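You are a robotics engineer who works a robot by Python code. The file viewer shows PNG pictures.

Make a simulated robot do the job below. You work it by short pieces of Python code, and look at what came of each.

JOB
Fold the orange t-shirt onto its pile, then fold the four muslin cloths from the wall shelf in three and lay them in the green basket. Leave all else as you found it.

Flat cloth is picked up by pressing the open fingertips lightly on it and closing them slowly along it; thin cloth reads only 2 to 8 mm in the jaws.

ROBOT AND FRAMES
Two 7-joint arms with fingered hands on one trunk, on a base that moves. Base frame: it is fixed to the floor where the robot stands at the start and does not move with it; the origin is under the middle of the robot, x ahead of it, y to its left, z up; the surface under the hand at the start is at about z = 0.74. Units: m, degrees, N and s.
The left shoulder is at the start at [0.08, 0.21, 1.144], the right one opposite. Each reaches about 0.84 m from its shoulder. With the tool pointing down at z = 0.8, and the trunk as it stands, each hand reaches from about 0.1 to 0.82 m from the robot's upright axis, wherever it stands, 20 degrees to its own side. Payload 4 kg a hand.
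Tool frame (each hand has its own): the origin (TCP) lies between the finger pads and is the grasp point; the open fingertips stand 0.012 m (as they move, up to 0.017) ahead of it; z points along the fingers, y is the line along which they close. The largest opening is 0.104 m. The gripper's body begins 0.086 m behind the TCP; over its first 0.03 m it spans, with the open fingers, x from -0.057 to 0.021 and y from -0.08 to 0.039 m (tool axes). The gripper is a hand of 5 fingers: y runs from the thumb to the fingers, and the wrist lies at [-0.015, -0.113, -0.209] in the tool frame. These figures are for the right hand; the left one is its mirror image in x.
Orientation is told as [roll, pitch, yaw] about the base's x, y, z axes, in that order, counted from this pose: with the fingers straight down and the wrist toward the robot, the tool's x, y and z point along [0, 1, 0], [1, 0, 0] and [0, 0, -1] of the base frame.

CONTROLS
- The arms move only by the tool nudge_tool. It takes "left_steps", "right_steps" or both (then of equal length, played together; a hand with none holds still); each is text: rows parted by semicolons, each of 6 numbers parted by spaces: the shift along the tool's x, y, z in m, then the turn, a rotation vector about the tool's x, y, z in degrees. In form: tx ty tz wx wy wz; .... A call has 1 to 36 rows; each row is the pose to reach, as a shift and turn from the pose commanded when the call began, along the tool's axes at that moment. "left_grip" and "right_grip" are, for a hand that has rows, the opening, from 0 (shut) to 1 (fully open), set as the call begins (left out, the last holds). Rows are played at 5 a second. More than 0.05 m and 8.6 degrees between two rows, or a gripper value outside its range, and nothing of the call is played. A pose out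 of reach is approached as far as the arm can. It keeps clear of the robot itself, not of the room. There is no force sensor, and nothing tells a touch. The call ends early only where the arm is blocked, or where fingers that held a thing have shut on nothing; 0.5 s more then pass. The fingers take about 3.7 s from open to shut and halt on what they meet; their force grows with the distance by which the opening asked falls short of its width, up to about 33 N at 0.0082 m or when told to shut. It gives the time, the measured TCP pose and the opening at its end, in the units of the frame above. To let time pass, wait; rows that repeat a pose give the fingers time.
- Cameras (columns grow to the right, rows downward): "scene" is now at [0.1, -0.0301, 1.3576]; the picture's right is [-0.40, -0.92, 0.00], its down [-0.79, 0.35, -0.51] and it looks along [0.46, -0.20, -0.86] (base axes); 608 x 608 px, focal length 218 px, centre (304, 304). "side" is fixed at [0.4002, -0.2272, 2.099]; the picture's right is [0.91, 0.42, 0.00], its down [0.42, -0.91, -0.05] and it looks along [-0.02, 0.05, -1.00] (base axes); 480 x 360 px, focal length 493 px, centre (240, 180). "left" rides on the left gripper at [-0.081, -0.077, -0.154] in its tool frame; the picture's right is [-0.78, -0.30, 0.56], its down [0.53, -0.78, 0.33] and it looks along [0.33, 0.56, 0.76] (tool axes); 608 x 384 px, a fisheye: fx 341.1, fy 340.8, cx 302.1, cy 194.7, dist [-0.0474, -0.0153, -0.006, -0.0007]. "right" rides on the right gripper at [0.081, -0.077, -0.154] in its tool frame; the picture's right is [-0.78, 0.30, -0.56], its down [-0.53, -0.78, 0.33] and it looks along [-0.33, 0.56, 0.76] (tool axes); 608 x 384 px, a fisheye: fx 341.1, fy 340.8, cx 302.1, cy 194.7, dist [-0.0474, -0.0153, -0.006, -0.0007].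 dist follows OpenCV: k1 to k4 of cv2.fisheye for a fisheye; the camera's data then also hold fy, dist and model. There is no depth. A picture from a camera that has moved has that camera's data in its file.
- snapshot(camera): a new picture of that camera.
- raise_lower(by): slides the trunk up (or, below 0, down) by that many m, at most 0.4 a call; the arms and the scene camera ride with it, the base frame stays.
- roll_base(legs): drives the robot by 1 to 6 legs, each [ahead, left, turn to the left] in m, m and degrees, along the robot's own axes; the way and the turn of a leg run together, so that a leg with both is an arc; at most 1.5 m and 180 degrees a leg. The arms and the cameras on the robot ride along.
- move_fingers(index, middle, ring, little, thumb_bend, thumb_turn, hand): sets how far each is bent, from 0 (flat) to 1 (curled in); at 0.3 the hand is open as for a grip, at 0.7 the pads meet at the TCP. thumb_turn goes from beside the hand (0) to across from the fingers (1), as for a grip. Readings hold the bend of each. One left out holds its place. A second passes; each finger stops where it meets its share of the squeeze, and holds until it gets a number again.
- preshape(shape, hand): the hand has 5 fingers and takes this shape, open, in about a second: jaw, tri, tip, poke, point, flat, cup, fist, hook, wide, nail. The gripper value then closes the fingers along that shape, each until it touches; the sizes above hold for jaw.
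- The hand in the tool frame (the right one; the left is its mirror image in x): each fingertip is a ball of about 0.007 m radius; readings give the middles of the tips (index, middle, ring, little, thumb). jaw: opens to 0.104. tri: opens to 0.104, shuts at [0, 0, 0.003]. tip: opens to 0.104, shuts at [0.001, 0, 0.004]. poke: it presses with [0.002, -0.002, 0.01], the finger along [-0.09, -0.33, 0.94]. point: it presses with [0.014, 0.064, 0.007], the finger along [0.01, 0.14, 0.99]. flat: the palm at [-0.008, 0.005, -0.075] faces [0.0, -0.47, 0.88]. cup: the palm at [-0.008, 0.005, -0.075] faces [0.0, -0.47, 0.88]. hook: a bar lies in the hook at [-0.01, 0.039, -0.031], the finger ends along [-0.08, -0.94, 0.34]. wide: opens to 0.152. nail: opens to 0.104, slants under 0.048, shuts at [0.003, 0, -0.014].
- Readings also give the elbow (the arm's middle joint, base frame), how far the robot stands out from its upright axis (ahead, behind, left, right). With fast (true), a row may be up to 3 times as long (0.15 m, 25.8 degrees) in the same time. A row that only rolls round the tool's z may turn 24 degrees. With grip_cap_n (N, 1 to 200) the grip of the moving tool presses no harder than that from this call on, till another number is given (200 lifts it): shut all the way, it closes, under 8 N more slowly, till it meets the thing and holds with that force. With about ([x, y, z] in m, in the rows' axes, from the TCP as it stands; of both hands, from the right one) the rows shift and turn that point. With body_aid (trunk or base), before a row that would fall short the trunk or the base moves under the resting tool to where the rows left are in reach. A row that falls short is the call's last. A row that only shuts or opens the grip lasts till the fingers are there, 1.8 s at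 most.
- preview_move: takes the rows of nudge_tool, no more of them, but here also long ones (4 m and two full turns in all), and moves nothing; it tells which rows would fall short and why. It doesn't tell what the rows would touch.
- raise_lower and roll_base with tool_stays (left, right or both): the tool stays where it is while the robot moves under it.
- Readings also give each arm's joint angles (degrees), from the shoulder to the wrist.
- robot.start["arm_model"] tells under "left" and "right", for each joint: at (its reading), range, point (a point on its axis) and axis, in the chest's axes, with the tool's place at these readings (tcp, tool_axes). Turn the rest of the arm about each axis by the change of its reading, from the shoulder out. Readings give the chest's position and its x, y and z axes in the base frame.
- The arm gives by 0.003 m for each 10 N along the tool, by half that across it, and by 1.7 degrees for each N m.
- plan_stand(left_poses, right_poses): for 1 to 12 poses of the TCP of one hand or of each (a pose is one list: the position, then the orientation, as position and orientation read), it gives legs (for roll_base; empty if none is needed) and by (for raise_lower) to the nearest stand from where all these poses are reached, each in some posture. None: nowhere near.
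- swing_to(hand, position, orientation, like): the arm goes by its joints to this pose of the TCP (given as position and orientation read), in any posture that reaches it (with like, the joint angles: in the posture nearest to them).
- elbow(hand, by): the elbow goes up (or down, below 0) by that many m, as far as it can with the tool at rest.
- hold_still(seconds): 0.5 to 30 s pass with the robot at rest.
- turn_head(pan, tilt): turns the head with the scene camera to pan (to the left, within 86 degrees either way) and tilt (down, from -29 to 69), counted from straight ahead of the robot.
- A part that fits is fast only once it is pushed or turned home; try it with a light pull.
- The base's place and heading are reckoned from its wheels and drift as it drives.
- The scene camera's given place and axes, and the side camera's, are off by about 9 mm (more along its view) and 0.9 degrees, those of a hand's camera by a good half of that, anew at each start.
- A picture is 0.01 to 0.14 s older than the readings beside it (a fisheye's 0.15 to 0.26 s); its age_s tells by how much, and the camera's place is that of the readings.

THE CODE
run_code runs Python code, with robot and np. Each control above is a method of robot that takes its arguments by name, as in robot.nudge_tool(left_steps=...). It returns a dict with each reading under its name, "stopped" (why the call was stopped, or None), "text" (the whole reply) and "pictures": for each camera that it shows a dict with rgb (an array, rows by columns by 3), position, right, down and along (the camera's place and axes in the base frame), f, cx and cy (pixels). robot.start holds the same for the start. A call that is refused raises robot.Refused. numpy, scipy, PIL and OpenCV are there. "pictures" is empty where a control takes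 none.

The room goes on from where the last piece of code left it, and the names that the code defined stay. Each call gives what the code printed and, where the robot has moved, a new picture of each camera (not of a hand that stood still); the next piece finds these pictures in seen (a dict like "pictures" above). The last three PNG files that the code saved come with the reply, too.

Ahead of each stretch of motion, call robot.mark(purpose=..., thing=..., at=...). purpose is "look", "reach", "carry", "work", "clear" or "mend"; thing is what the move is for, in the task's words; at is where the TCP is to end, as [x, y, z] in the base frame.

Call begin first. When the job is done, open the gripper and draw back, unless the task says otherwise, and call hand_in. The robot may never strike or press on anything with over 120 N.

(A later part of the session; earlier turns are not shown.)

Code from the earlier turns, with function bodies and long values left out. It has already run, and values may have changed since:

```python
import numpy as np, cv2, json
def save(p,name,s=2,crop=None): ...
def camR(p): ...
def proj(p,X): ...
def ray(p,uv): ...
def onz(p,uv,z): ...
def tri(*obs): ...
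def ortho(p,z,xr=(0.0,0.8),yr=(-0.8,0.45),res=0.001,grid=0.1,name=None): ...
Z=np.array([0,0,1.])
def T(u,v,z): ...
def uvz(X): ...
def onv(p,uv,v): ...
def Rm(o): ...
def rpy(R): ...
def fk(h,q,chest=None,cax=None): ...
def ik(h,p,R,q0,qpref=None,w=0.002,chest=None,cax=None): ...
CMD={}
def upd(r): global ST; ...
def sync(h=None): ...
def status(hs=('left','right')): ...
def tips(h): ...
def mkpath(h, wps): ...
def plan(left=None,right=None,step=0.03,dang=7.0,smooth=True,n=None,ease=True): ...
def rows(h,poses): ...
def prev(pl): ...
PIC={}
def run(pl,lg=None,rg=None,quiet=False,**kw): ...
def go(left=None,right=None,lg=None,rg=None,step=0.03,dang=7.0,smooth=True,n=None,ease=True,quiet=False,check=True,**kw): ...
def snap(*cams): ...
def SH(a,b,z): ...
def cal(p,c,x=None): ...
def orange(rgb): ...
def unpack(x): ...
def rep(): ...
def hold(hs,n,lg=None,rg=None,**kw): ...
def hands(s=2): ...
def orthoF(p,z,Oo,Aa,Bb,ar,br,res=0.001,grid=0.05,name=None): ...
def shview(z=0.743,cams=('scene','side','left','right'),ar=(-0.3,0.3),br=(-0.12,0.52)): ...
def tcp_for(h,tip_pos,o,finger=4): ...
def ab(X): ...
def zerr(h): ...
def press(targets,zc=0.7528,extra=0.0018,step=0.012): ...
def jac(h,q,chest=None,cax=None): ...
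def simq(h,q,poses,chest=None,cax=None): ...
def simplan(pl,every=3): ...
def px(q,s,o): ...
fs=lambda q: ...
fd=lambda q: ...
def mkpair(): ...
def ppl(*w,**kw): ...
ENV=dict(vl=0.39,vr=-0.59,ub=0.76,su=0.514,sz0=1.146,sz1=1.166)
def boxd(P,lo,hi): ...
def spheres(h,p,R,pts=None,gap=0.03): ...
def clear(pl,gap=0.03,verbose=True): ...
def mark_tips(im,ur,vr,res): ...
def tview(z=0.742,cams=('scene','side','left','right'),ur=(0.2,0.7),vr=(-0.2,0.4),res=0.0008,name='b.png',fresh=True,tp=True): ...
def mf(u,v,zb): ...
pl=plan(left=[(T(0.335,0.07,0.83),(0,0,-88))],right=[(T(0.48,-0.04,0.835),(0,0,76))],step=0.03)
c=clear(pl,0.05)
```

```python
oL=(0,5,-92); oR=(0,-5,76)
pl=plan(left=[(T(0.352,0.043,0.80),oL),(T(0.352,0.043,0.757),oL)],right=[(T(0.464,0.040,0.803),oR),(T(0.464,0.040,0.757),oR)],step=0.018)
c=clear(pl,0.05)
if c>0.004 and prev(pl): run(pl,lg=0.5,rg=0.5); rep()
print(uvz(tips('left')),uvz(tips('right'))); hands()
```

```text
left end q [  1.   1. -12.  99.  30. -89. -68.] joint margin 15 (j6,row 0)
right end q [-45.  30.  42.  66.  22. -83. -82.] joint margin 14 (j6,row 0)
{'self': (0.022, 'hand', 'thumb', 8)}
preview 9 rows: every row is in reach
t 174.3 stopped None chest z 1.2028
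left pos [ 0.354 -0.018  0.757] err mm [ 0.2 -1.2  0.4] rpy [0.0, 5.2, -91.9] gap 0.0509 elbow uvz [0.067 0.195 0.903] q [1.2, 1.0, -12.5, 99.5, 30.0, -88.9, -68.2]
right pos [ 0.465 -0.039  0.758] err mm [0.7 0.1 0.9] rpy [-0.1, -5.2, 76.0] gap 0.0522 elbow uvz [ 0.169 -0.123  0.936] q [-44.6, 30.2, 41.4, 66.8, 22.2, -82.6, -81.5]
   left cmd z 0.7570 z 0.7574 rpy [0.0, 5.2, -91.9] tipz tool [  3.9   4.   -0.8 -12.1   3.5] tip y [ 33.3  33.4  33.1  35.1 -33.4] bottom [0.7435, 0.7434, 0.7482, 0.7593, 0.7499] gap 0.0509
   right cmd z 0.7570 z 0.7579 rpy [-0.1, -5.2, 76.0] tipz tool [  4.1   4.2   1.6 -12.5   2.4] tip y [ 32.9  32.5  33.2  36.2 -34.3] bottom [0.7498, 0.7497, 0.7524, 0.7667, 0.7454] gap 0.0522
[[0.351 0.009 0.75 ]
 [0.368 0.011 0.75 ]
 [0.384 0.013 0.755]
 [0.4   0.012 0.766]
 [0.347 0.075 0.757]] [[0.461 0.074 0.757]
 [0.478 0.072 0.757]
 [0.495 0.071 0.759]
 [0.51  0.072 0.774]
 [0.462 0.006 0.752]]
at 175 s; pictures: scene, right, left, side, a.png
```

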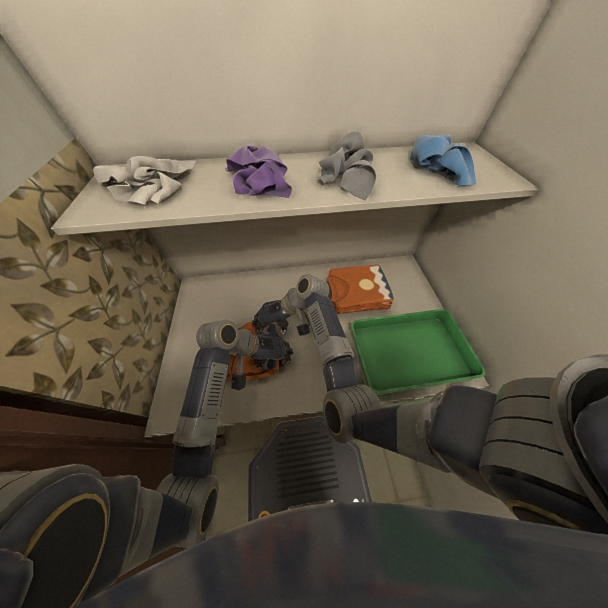

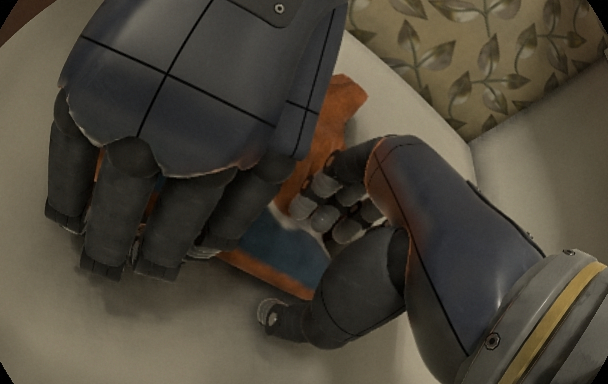

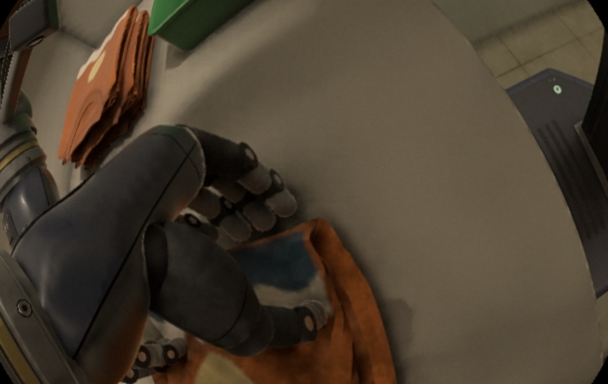

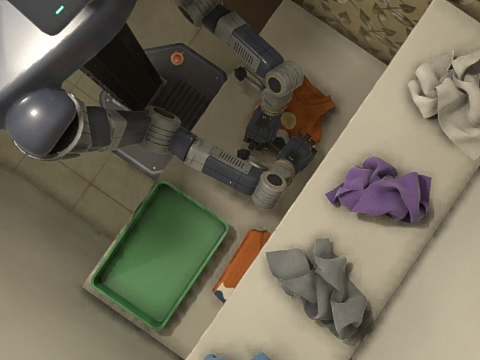

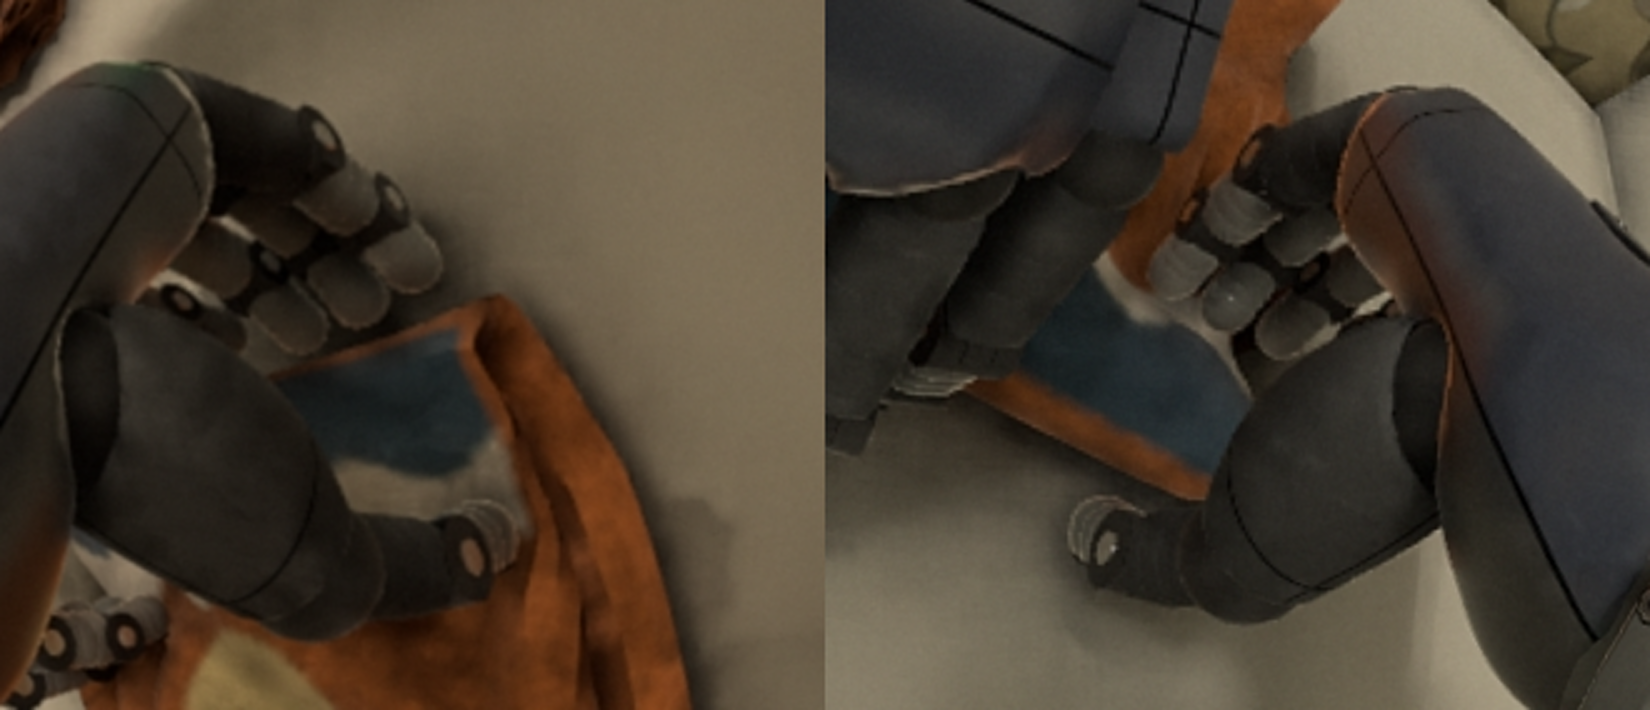

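```python
robot.mark(purpose="work",thing="orange t-shirt, pinch the fold",at=list(T(0.352,0.043,0.755)))
run({h:[(CMD[h][0]-Z*0.0025,CMD[h][1])]*11 for h in('left','right')},0,0,quiet=True); rep()
hands()
pair,m=mkpair(); print(uvz(m))
pl=ppl(pair(T(0.418,0.03,0.772),0,4),pair(T(0.50,-0.035,0.778),0,20),pair(T(0.585,-0.085,0.80),0,18),pair(T(0.603,-0.12,0.838),0,12),step=0.02)
clear(pl,0.02); prev(pl)
```

```text
left cmd z 0.7545 z 0.7560 rpy [0.2, 5.2, -91.9] tipz tool [  2.9   4.4   0.9 -12.    2.7] tip y [  1.3   1.7   1.    2.2 -28. ] bottom [0.746, 0.7445, 0.7481, 0.7609, 0.7489] gap 0.0088
   right cmd z 0.7545 z 0.7580 rpy [-0.3, -5.7, 76.1] tipz tool [  4.6   4.1   0.5 -11.5   3.7] tip y [28.1 23.7 -0.2  1.5 -7.4] bottom [0.7492, 0.7493, 0.7506, 0.7628, 0.7466] gap 0.0142
[0.408 0.041 0.755]
left end q [-19.  49. -18.  51.  33. -73. -39.] joint margin 26 (j6,row 0)
right end q [ -137.    82. -1716.   -79.  -526.    11. -1180.] joint margin -1569 (j3,row 17)
{'back': (0.016, 'right', 'wrist', 16), 'shelf': (-0.013, 'right', 'forearm', 16), 'pile': (0.039, 'left', 'hand', 13), 'self': (0.02, 'hand', 'thumb', 4)}
preview 18 rows: right hand would fall short: row 11, 12, 13, 14, 15, 16, 17, 18 (row 11: joint 4 at its end (1 is at the shoulder); short by 0.012 m and 0.0 degrees; no clear posture reaches the last pose from here; it does with the base 0.1 m ahead and 0.0 to the left; it does with the tool turned by [-1.0, -30.0, -3.0] degrees about the base axes; with body_aid the robot looks for a place from which the rows are in reach)
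at 178 s; pictures: scene, right, left, side, a.png
```

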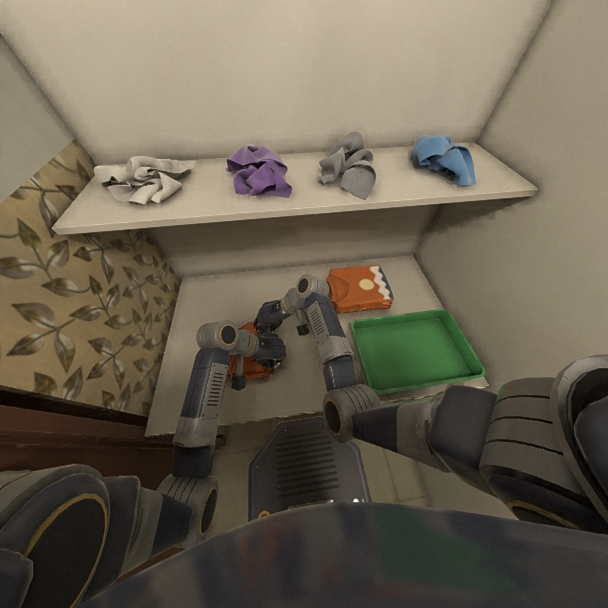

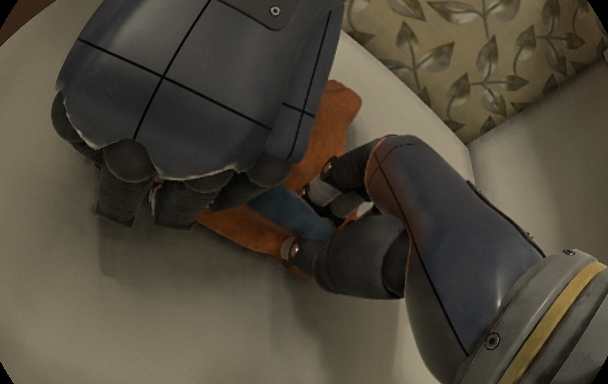

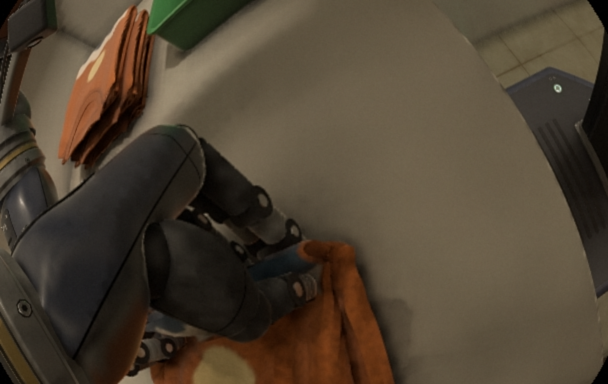

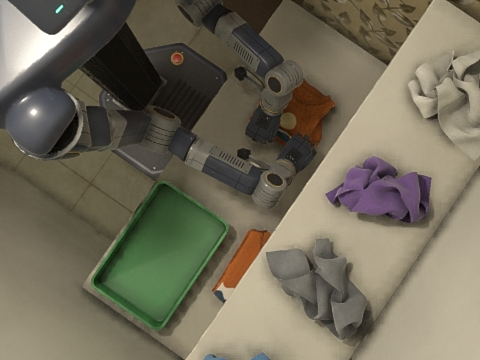

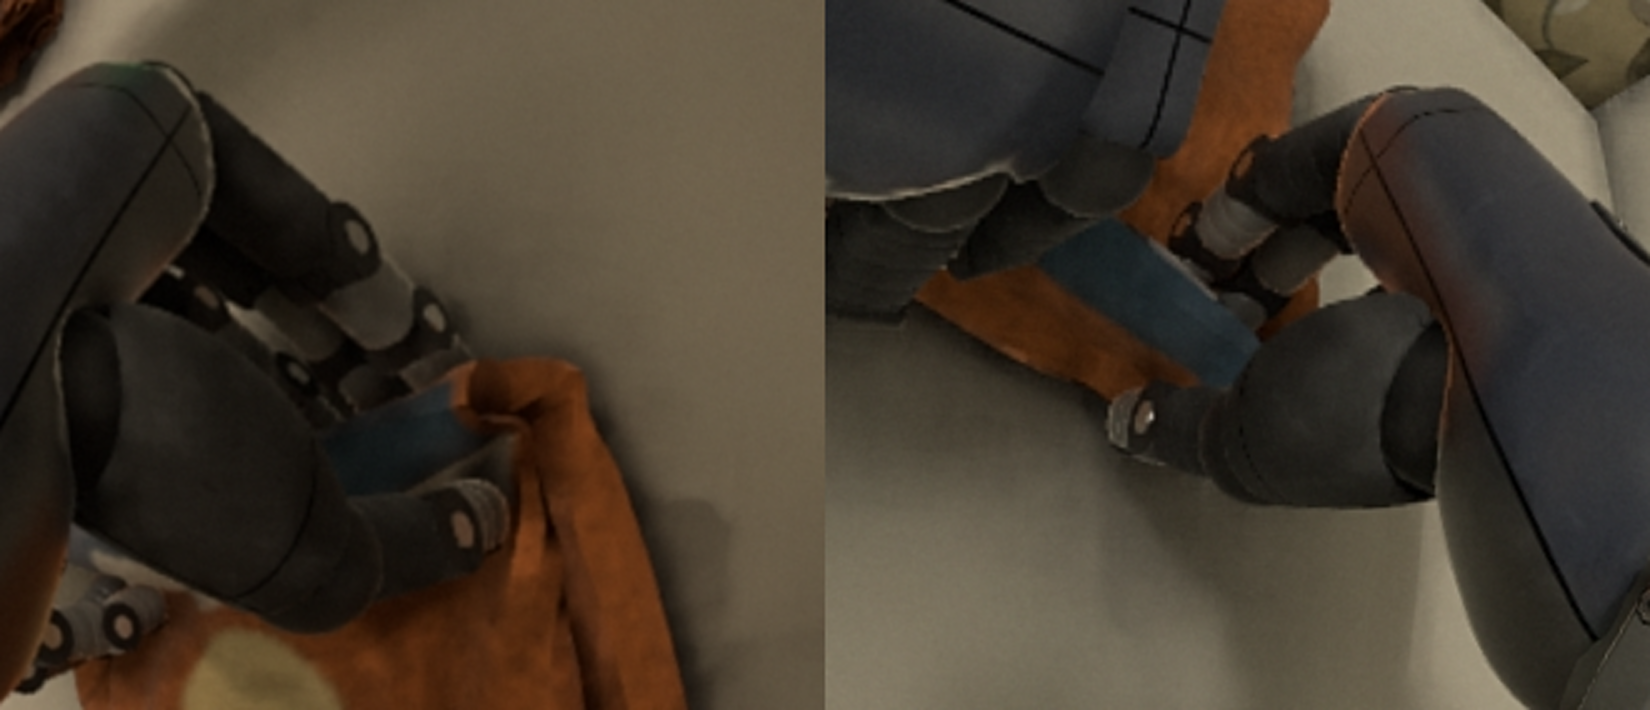

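```python
def pr2(u,v,z,dyaw,yl,yr,pl_=5,pr_=-5):
    a,b=pair(T(u,v,z),0,dyaw); return (a[0],(0,pl_,yl)),(b[0],(0,pr_,yr))
pl=ppl(pr2(0.42,0.03,0.772,4,-88,72),pr2(0.50,-0.03,0.776,16,-80,62),pr2(0.582,-0.075,0.79,14,-80,56),pr2(0.60,-0.105,0.815,8,-84,56),step=0.02)
c=clear(pl,0.02)
if c>0.004 and prev(pl): run(pl)
tview(0.755,ur=(0.35,0.75),vr=(-0.25,0.25),res=0.0007)
```

```text
left end q [-17.  47. -17.  50.  35. -73. -46.] joint margin 26 (j6,row 0)
right end q [-11.  58.  40.  30.   9. -74. -83.] joint margin 28 (j4,row 16)
{'back': (0.039, 'right', 'hand', 16), 'pile': (0.039, 'left', 'hand', 13), 'self': (-0.016, 'hand', 'cam', 12)}
preview 17 rows: every row is in reach
t 182.1 stopped None chest z 1.2024
left pos [ 0.52  -0.203  0.815] err mm [ 1.9 -1.8  0. ] rpy [0.0, 5.1, -83.7] gap 0.0 elbow uvz [0.278 0.136 0.982] q [-17.2, 46.4, -16.6, 51.5, 34.3, -73.4, -45.7]
right pos [ 0.63  -0.209  0.815] err mm [ 0.4 -1.6  0. ] rpy [0.1, -4.8, 56.0] gap 0.0079 elbow uvz [ 0.318 -0.169  1.029] q [-11.4, 57.6, 39.0, 32.7, 9.4, -75.4, -82.2]
at 183 s; pictures: scene, right, left, side, b.png
```

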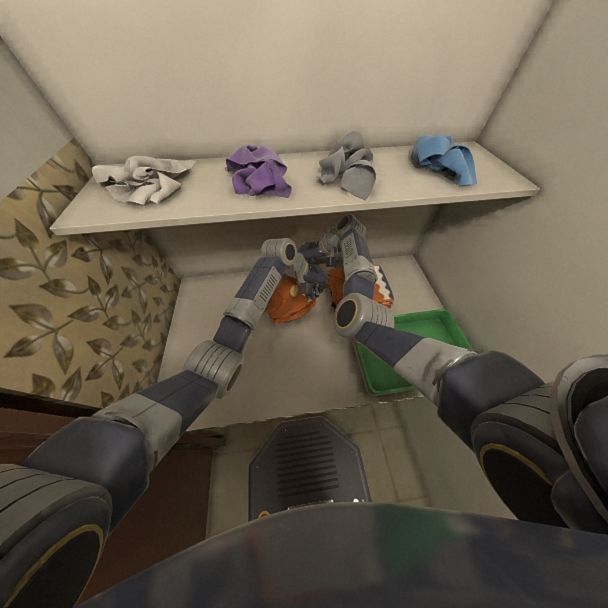

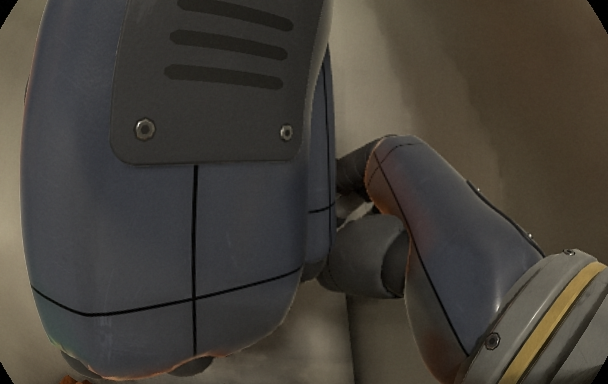

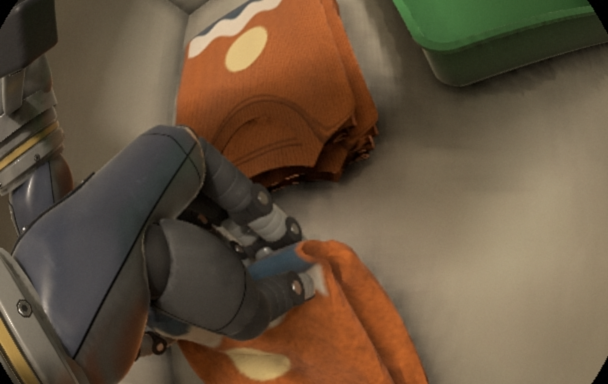

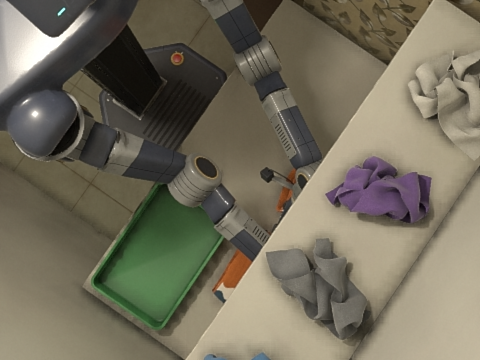

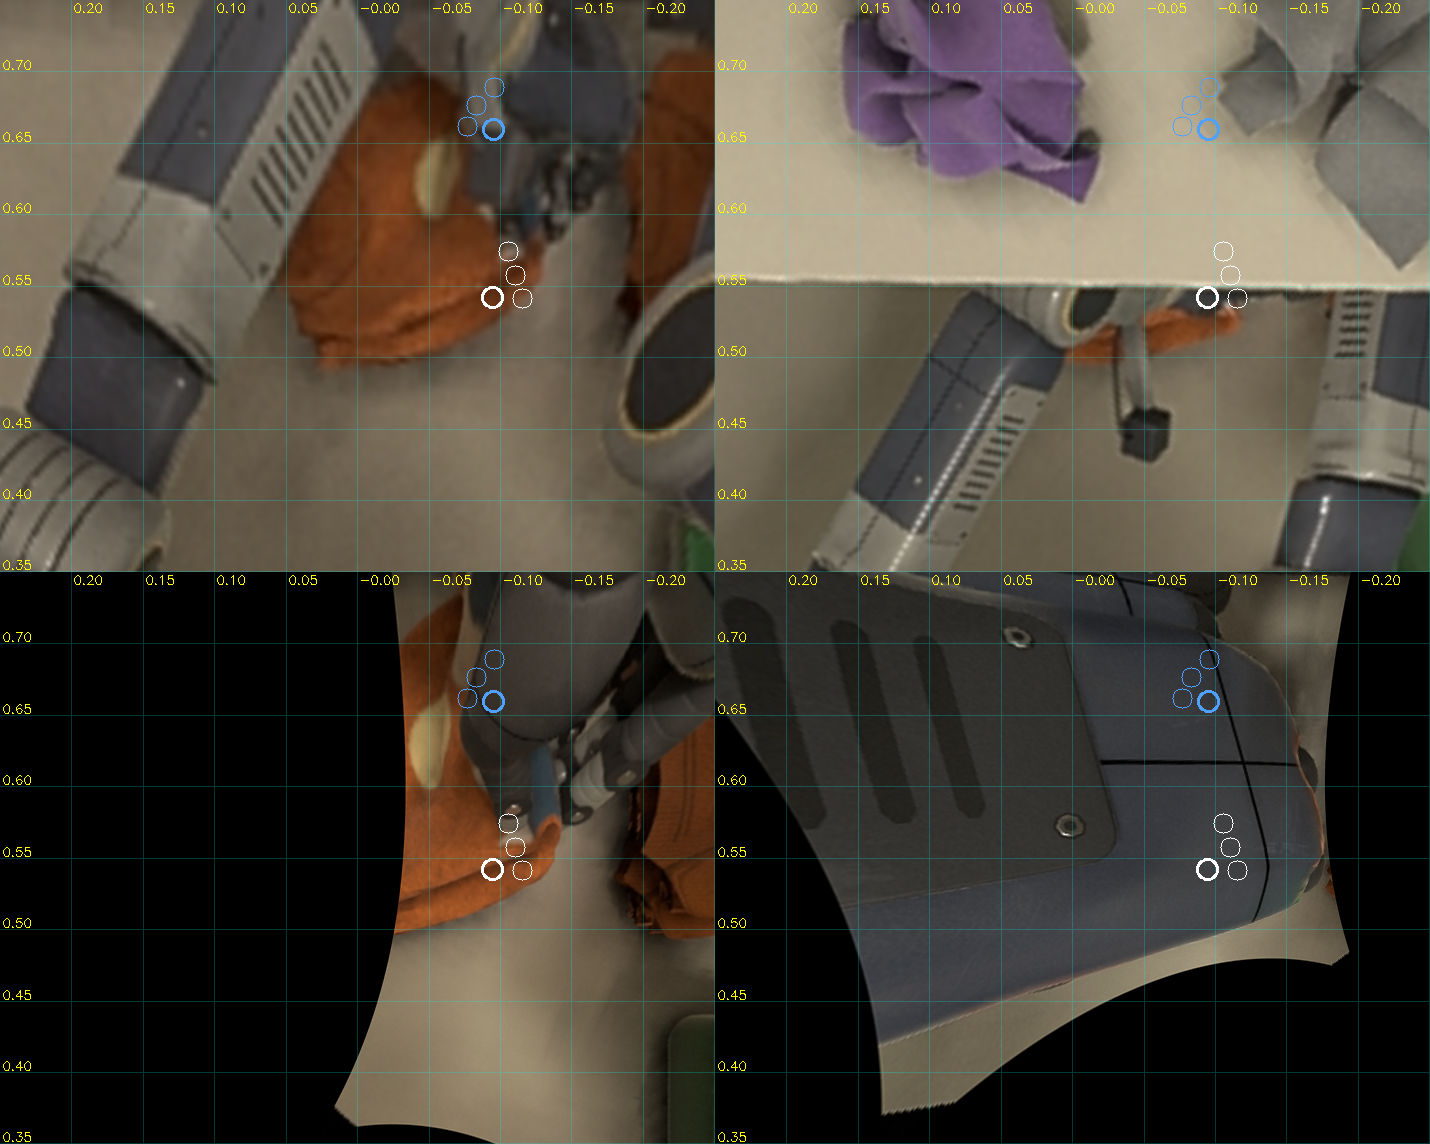

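```python
robot.mark(purpose="carry",thing="orange t-shirt, onto its pile",at=list(T(0.532,-0.365,0.825)))
pl=ppl(pr2(0.594,-0.125,0.862,2,-88,62),step=0.018)
c=clear(pl,0.02)
if c>0.004 and prev(pl):
    run(pl)
    r=upd(robot.roll_base(legs=[[0,-0.15,0]])); sync(); status(); print(r['robot x, y, heading'], uvz(np.r_[r['robot x, y, heading'][:2],0]))
tview(0.81,ur=(0.4,0.75),vr=(-0.5,0.05),res=0.0007); save(PIC['left'],'a.png',2)
print(uvz(CMD['left'][0]),uvz(CMD['right'][0]))
```

```text
left end q [-18.  50. -17.  54.  36. -80. -45.] joint margin 35 (j6,row 3)
right end q [ -9.  61.  38.  35.   9. -86. -85.] joint margin 29 (j6,row 3)
{'back': (0.04, 'right', 'hand', 0), 'shelf': (0.013, 'left', 'wrist', 3), 'self': (-0.002, 'hand', 'cam', 0)}
preview 4 rows: every row is in reach
t 184.1 stopped None chest z 1.2024
left pos [ 0.51  -0.217  0.862] err mm [ 0.7 -2.4 -0.2] rpy [0.0, 5.0, -87.8] gap 0.0 elbow uvz [0.291 0.128 0.995] q [-18.3, 50.1, -16.8, 54.5, 35.7, -80.0, -45.0]
right pos [ 0.62  -0.234  0.861] err mm [ 0.6 -1.9 -0.7] rpy [-0.1, -4.9, 62.0] gap 0.0081 elbow uvz [ 0.329 -0.179  1.042] q [-8.6, 60.7, 37.3, 36.0, 9.8, -86.4, -85.3]
t 186.0 stopped None chest z 1.2024
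left pos [ 0.484 -0.365  0.861] err mm [0. 0. 0.] rpy [0.0, 5.1, -87.8] gap 0.0 elbow uvz [ 0.29  -0.022  0.995] q [-18.3, 50.1, -16.8, 54.4, 35.7, -80.0, -45.0]
right pos [ 0.594 -0.382  0.861] err mm [0. 0. 0.] rpy [0.0, -4.9, 61.9] gap 0.0081 elbow uvz [ 0.328 -0.329  1.041] q [-8.7, 60.6, 37.3, 36.2, 9.8, -86.5, -85.2]
[-0.0271, -0.1655, -9.8] [ 0.001 -0.168  0.   ]
[ 0.538 -0.278  0.861] [ 0.65  -0.277  0.861]
at 187 s; pictures: scene, right, left, side, b.png, a.png
```

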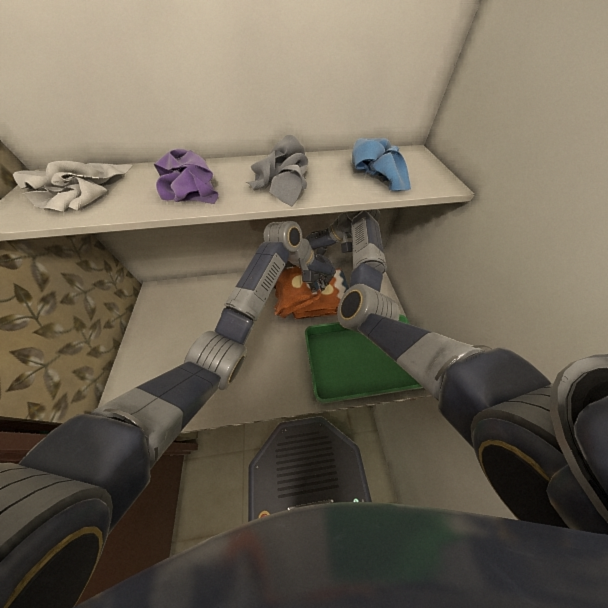

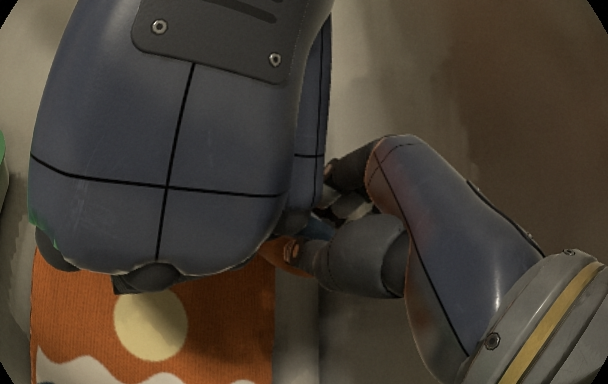

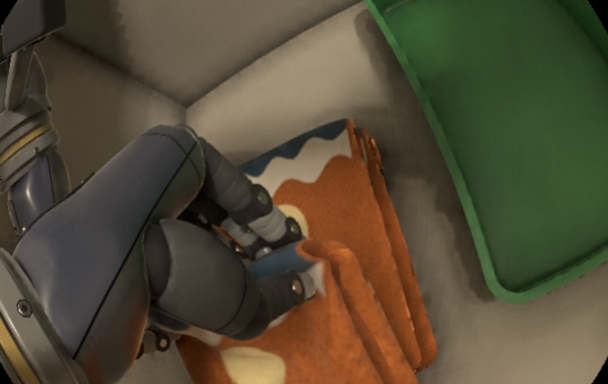

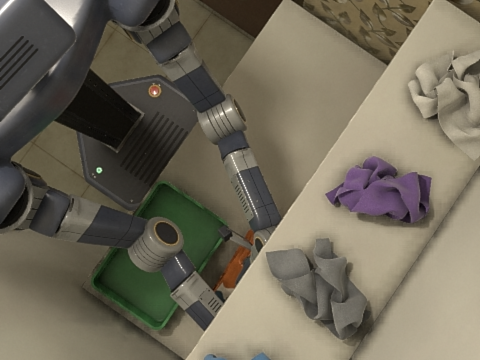

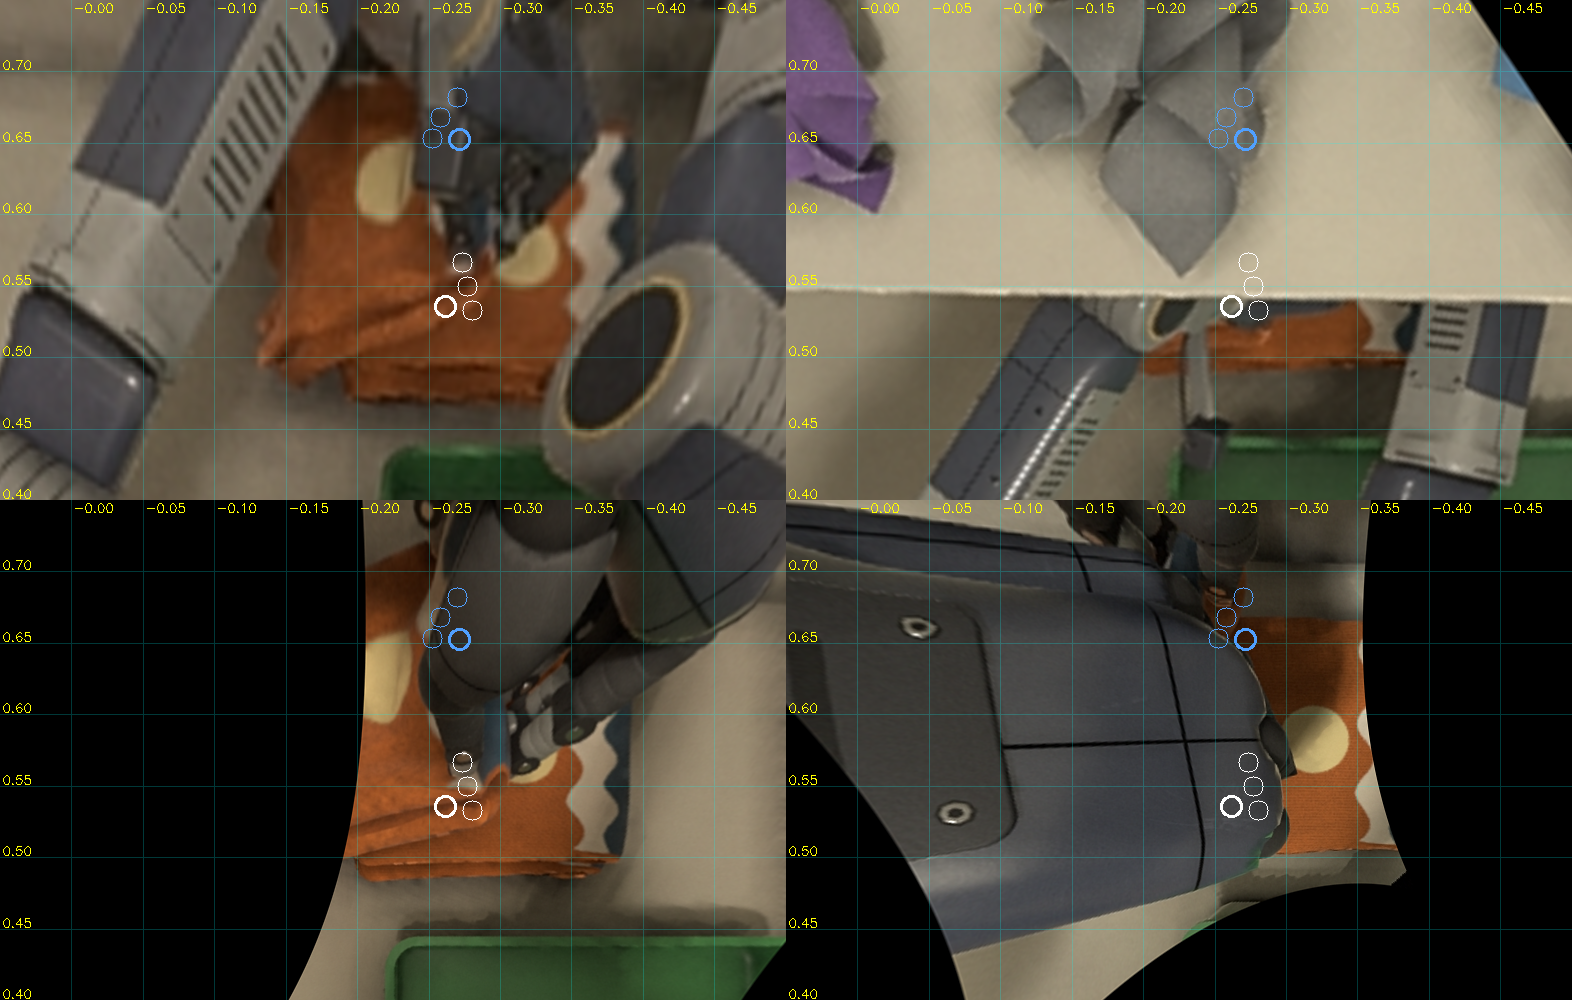

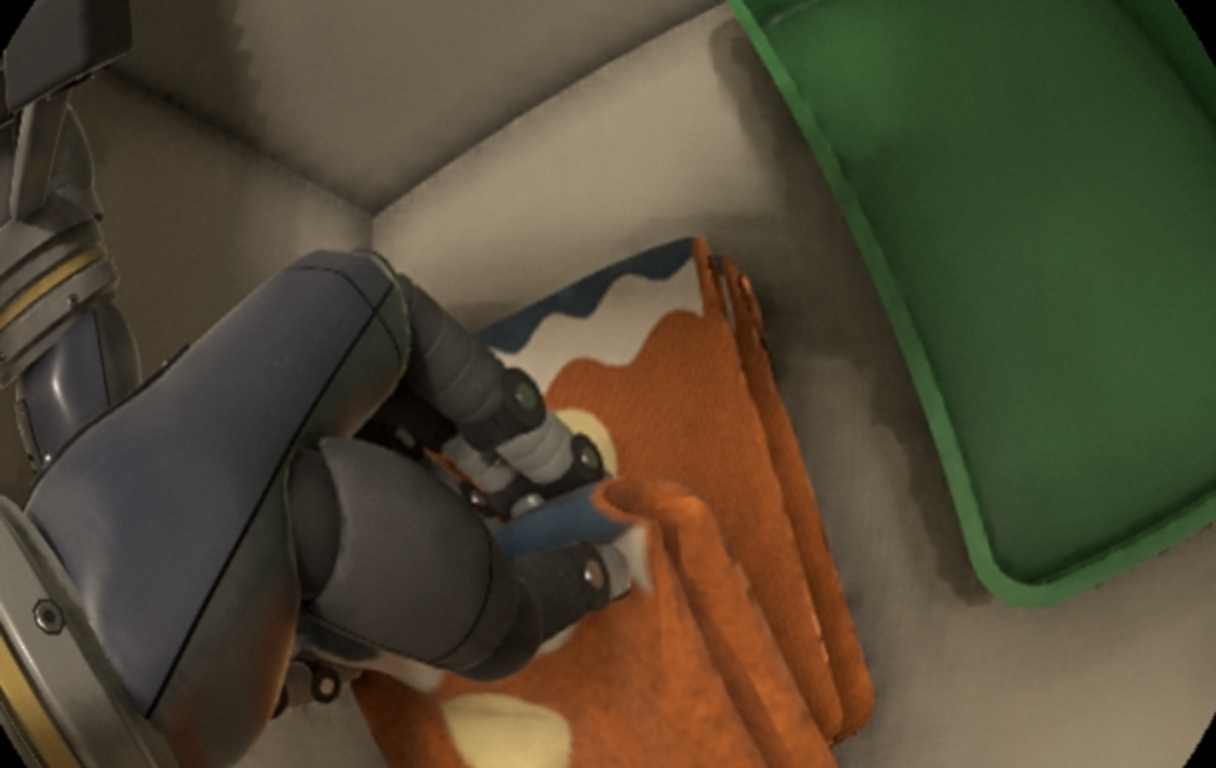

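```python
pl=ppl(pr2(0.586,-0.33,0.848,0,-90,64),pr2(0.583,-0.358,0.826,0,-90,66),step=0.015)
c=clear(pl,0.02)
if c>0.003 and prev(pl): run(pl)
tview(0.82,ur=(0.4,0.75),vr=(-0.5,0.05),res=0.0007); save(PIC['left'],'a.png',2)
```

```text
left end q [-28.  56. -17.  36.  37. -68. -46.] joint margin 34 (j4,row 7)
right end q [  4.  62.  37.  24.  10. -87. -98.] joint margin 22 (j4,row 7)
{'Rwall': (0.047, 'right', 'wrist', 7), 'back': (0.047, 'right', 'hand', 0), 'shelf': (0.014, 'left', 'wrist', 0), 'self': (0.008, 'hand', 'thumb', 0)}
preview 8 rows: every row is in reach
t 188.7 stopped None chest z 1.2024
left pos [ 0.459 -0.439  0.827] err mm [0.  1.1 0.6] rpy [0.2, 4.9, -90.0] gap 0.0 elbow uvz [ 0.292 -0.067  1.017] q [-28.3, 55.6, -17.3, 37.5, 36.3, -67.9, -45.4]
right pos [ 0.569 -0.461  0.827] err mm [-0.1  0.7  0.7] rpy [-0.2, -5.2, 66.2] gap 0.0081 elbow uvz [ 0.336 -0.384  1.046] q [3.6, 61.7, 36.0, 25.5, 10.7, -87.6, -98.2]
at 189 s; pictures: scene, right, left, side, b.png, a.png
```

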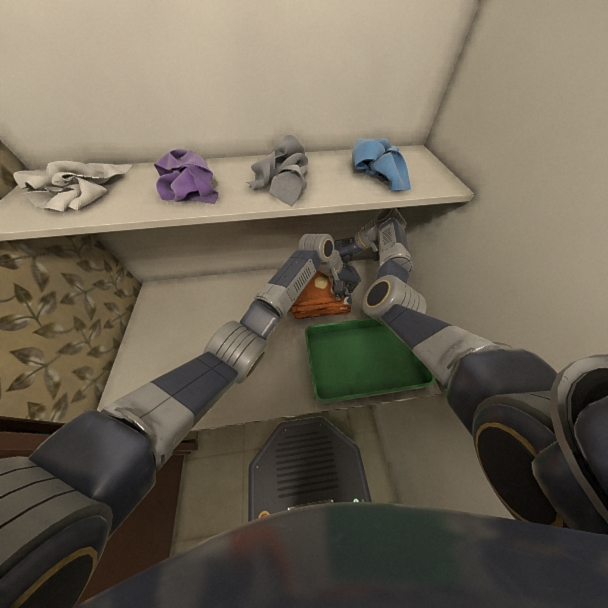

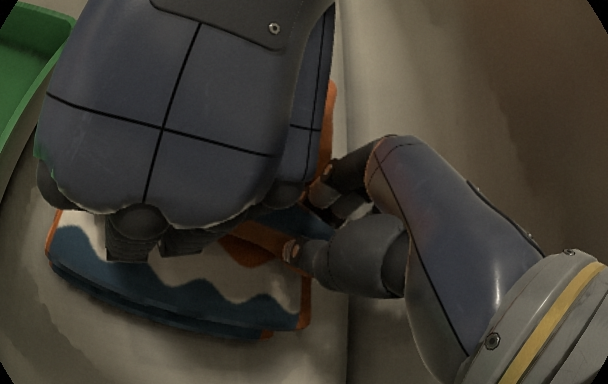

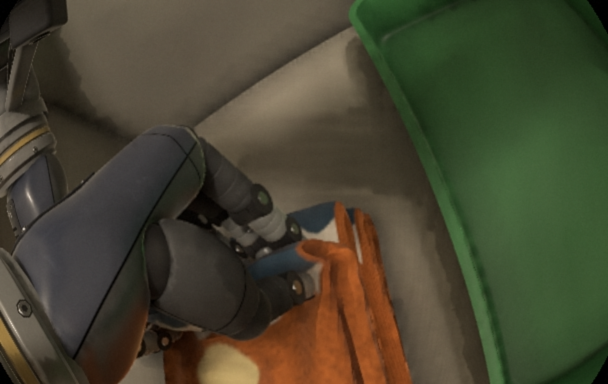

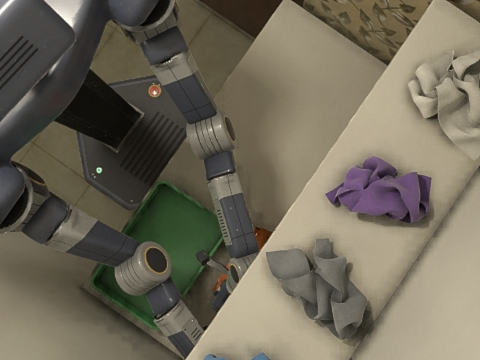

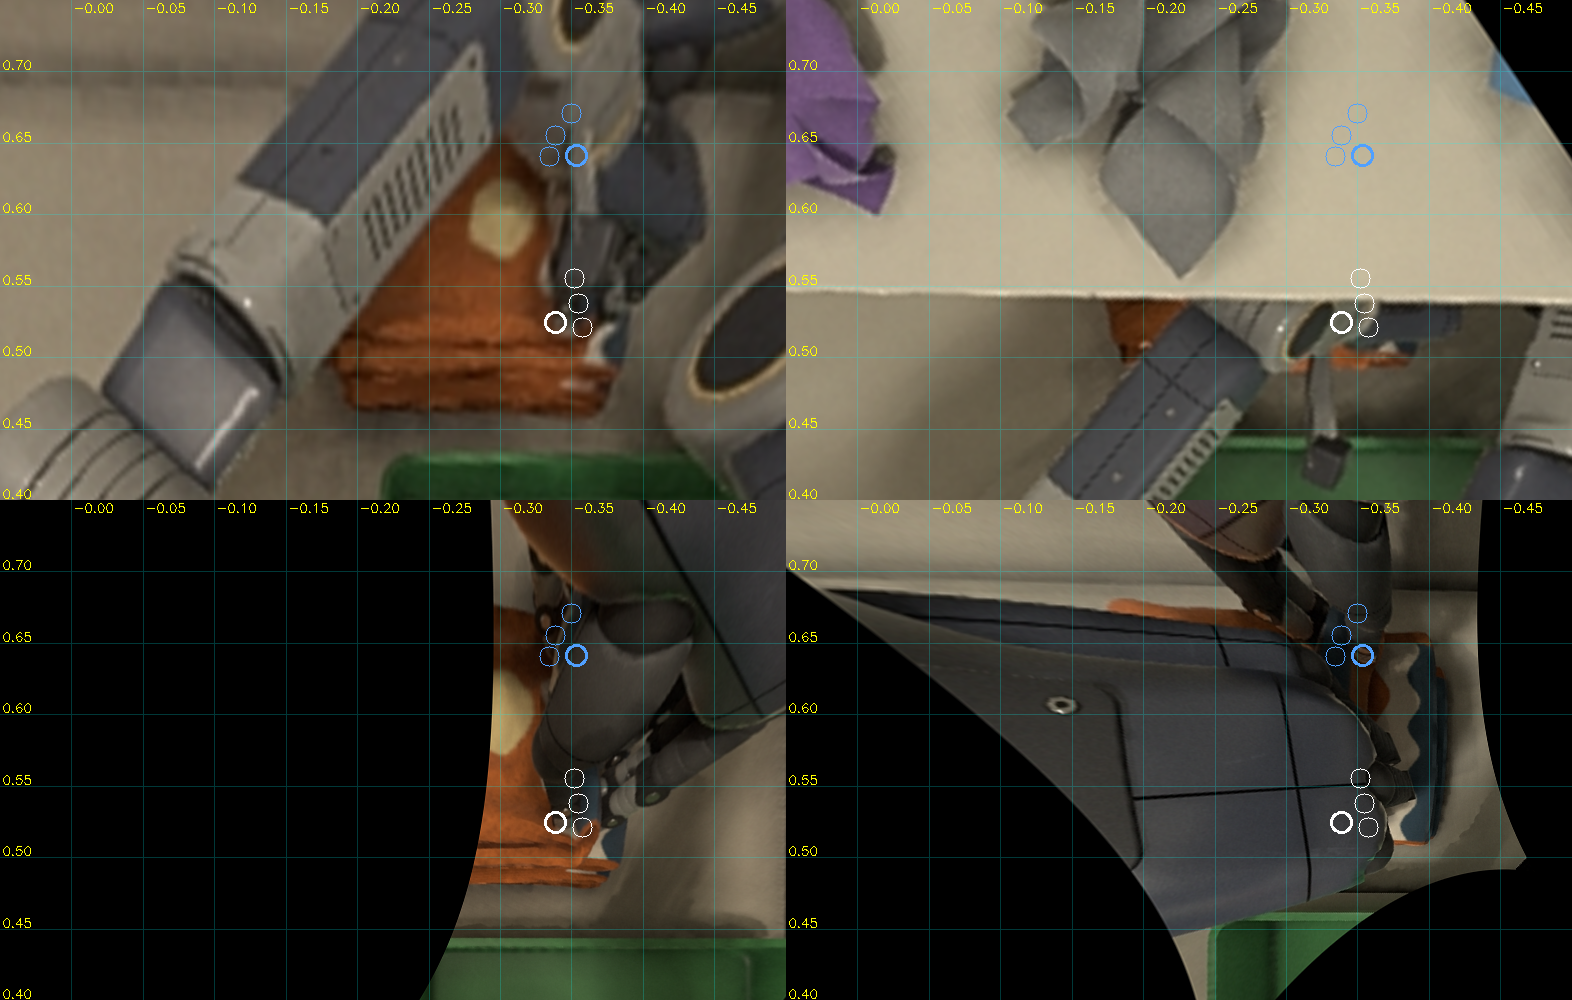

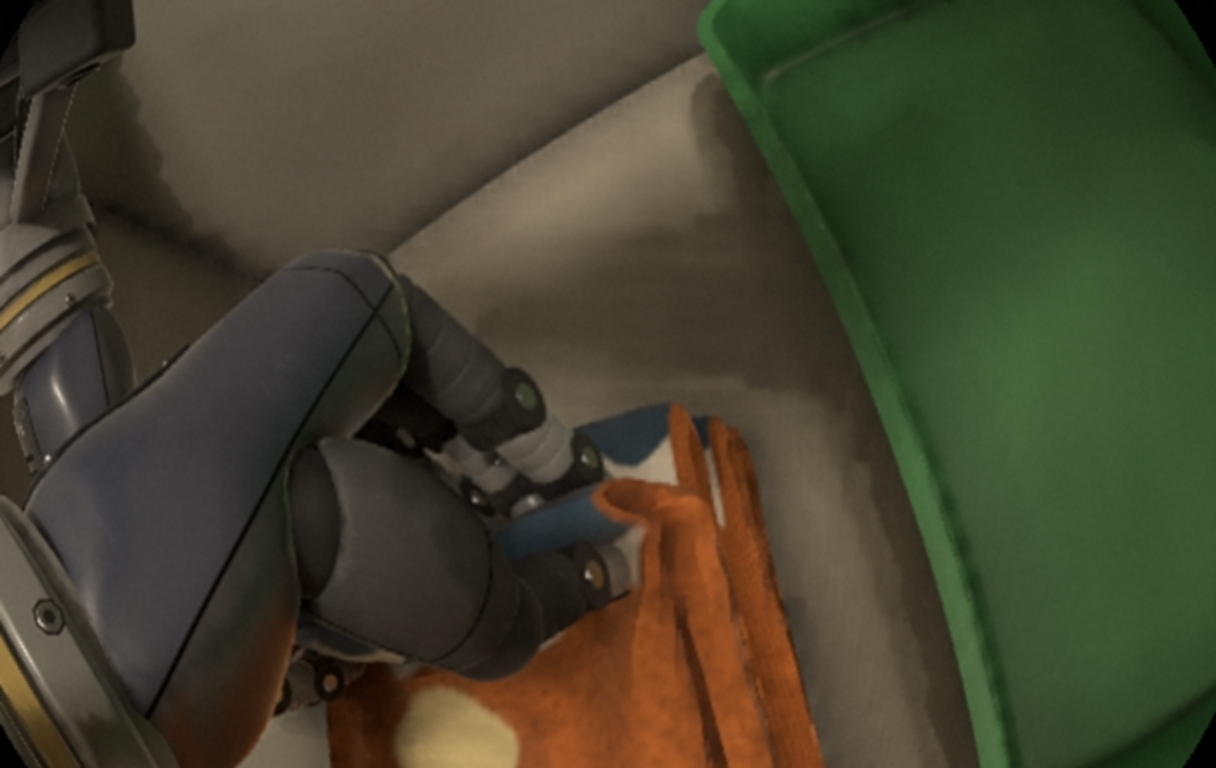

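```python
status()
print(ENV)
```

```text
t 188.7 stopped None chest z 1.2024
left pos [ 0.459 -0.439  0.827] err mm [0.  1.1 0.6] rpy [0.2, 4.9, -90.0] gap 0.0 elbow uvz [ 0.292 -0.067  1.017] q [-28.3, 55.6, -17.3, 37.5, 36.3, -67.9, -45.4]
right pos [ 0.569 -0.461  0.827] err mm [-0.1  0.7  0.7] rpy [-0.2, -5.2, 66.2] gap 0.0081 elbow uvz [ 0.336 -0.384  1.046] q [3.6, 61.7, 36.0, 25.5, 10.7, -87.6, -98.2]
{'vl': 0.39, 'vr': -0.59, 'ub': 0.76, 'su': 0.514, 'sz0': 1.146, 'sz1': 1.166}
at 189 s; pictures: none, as the robot has not moved
```

```python
S,D,L,R=snap('scene','side','left','right')
save(S,'a.png',2); save(np.hstack([L['rgb'],R['rgb']]),'b.png',1.5); save(D,'c.png',2.5)
for h in('left','right'): print(h, uvz(tips(h)).round(3))
```

```text
left [[ 0.521 -0.357  0.824]
 [ 0.538 -0.355  0.822]
 [ 0.555 -0.352  0.826]
 [ 0.569 -0.351  0.839]
 [ 0.524 -0.339  0.826]]
right [[ 0.641 -0.335  0.825]
 [ 0.655 -0.339  0.824]
 [ 0.67  -0.35   0.829]
 [ 0.685 -0.353  0.84 ]
 [ 0.641 -0.354  0.827]]
at 189 s; pictures: a.png, b.png, c.png
```

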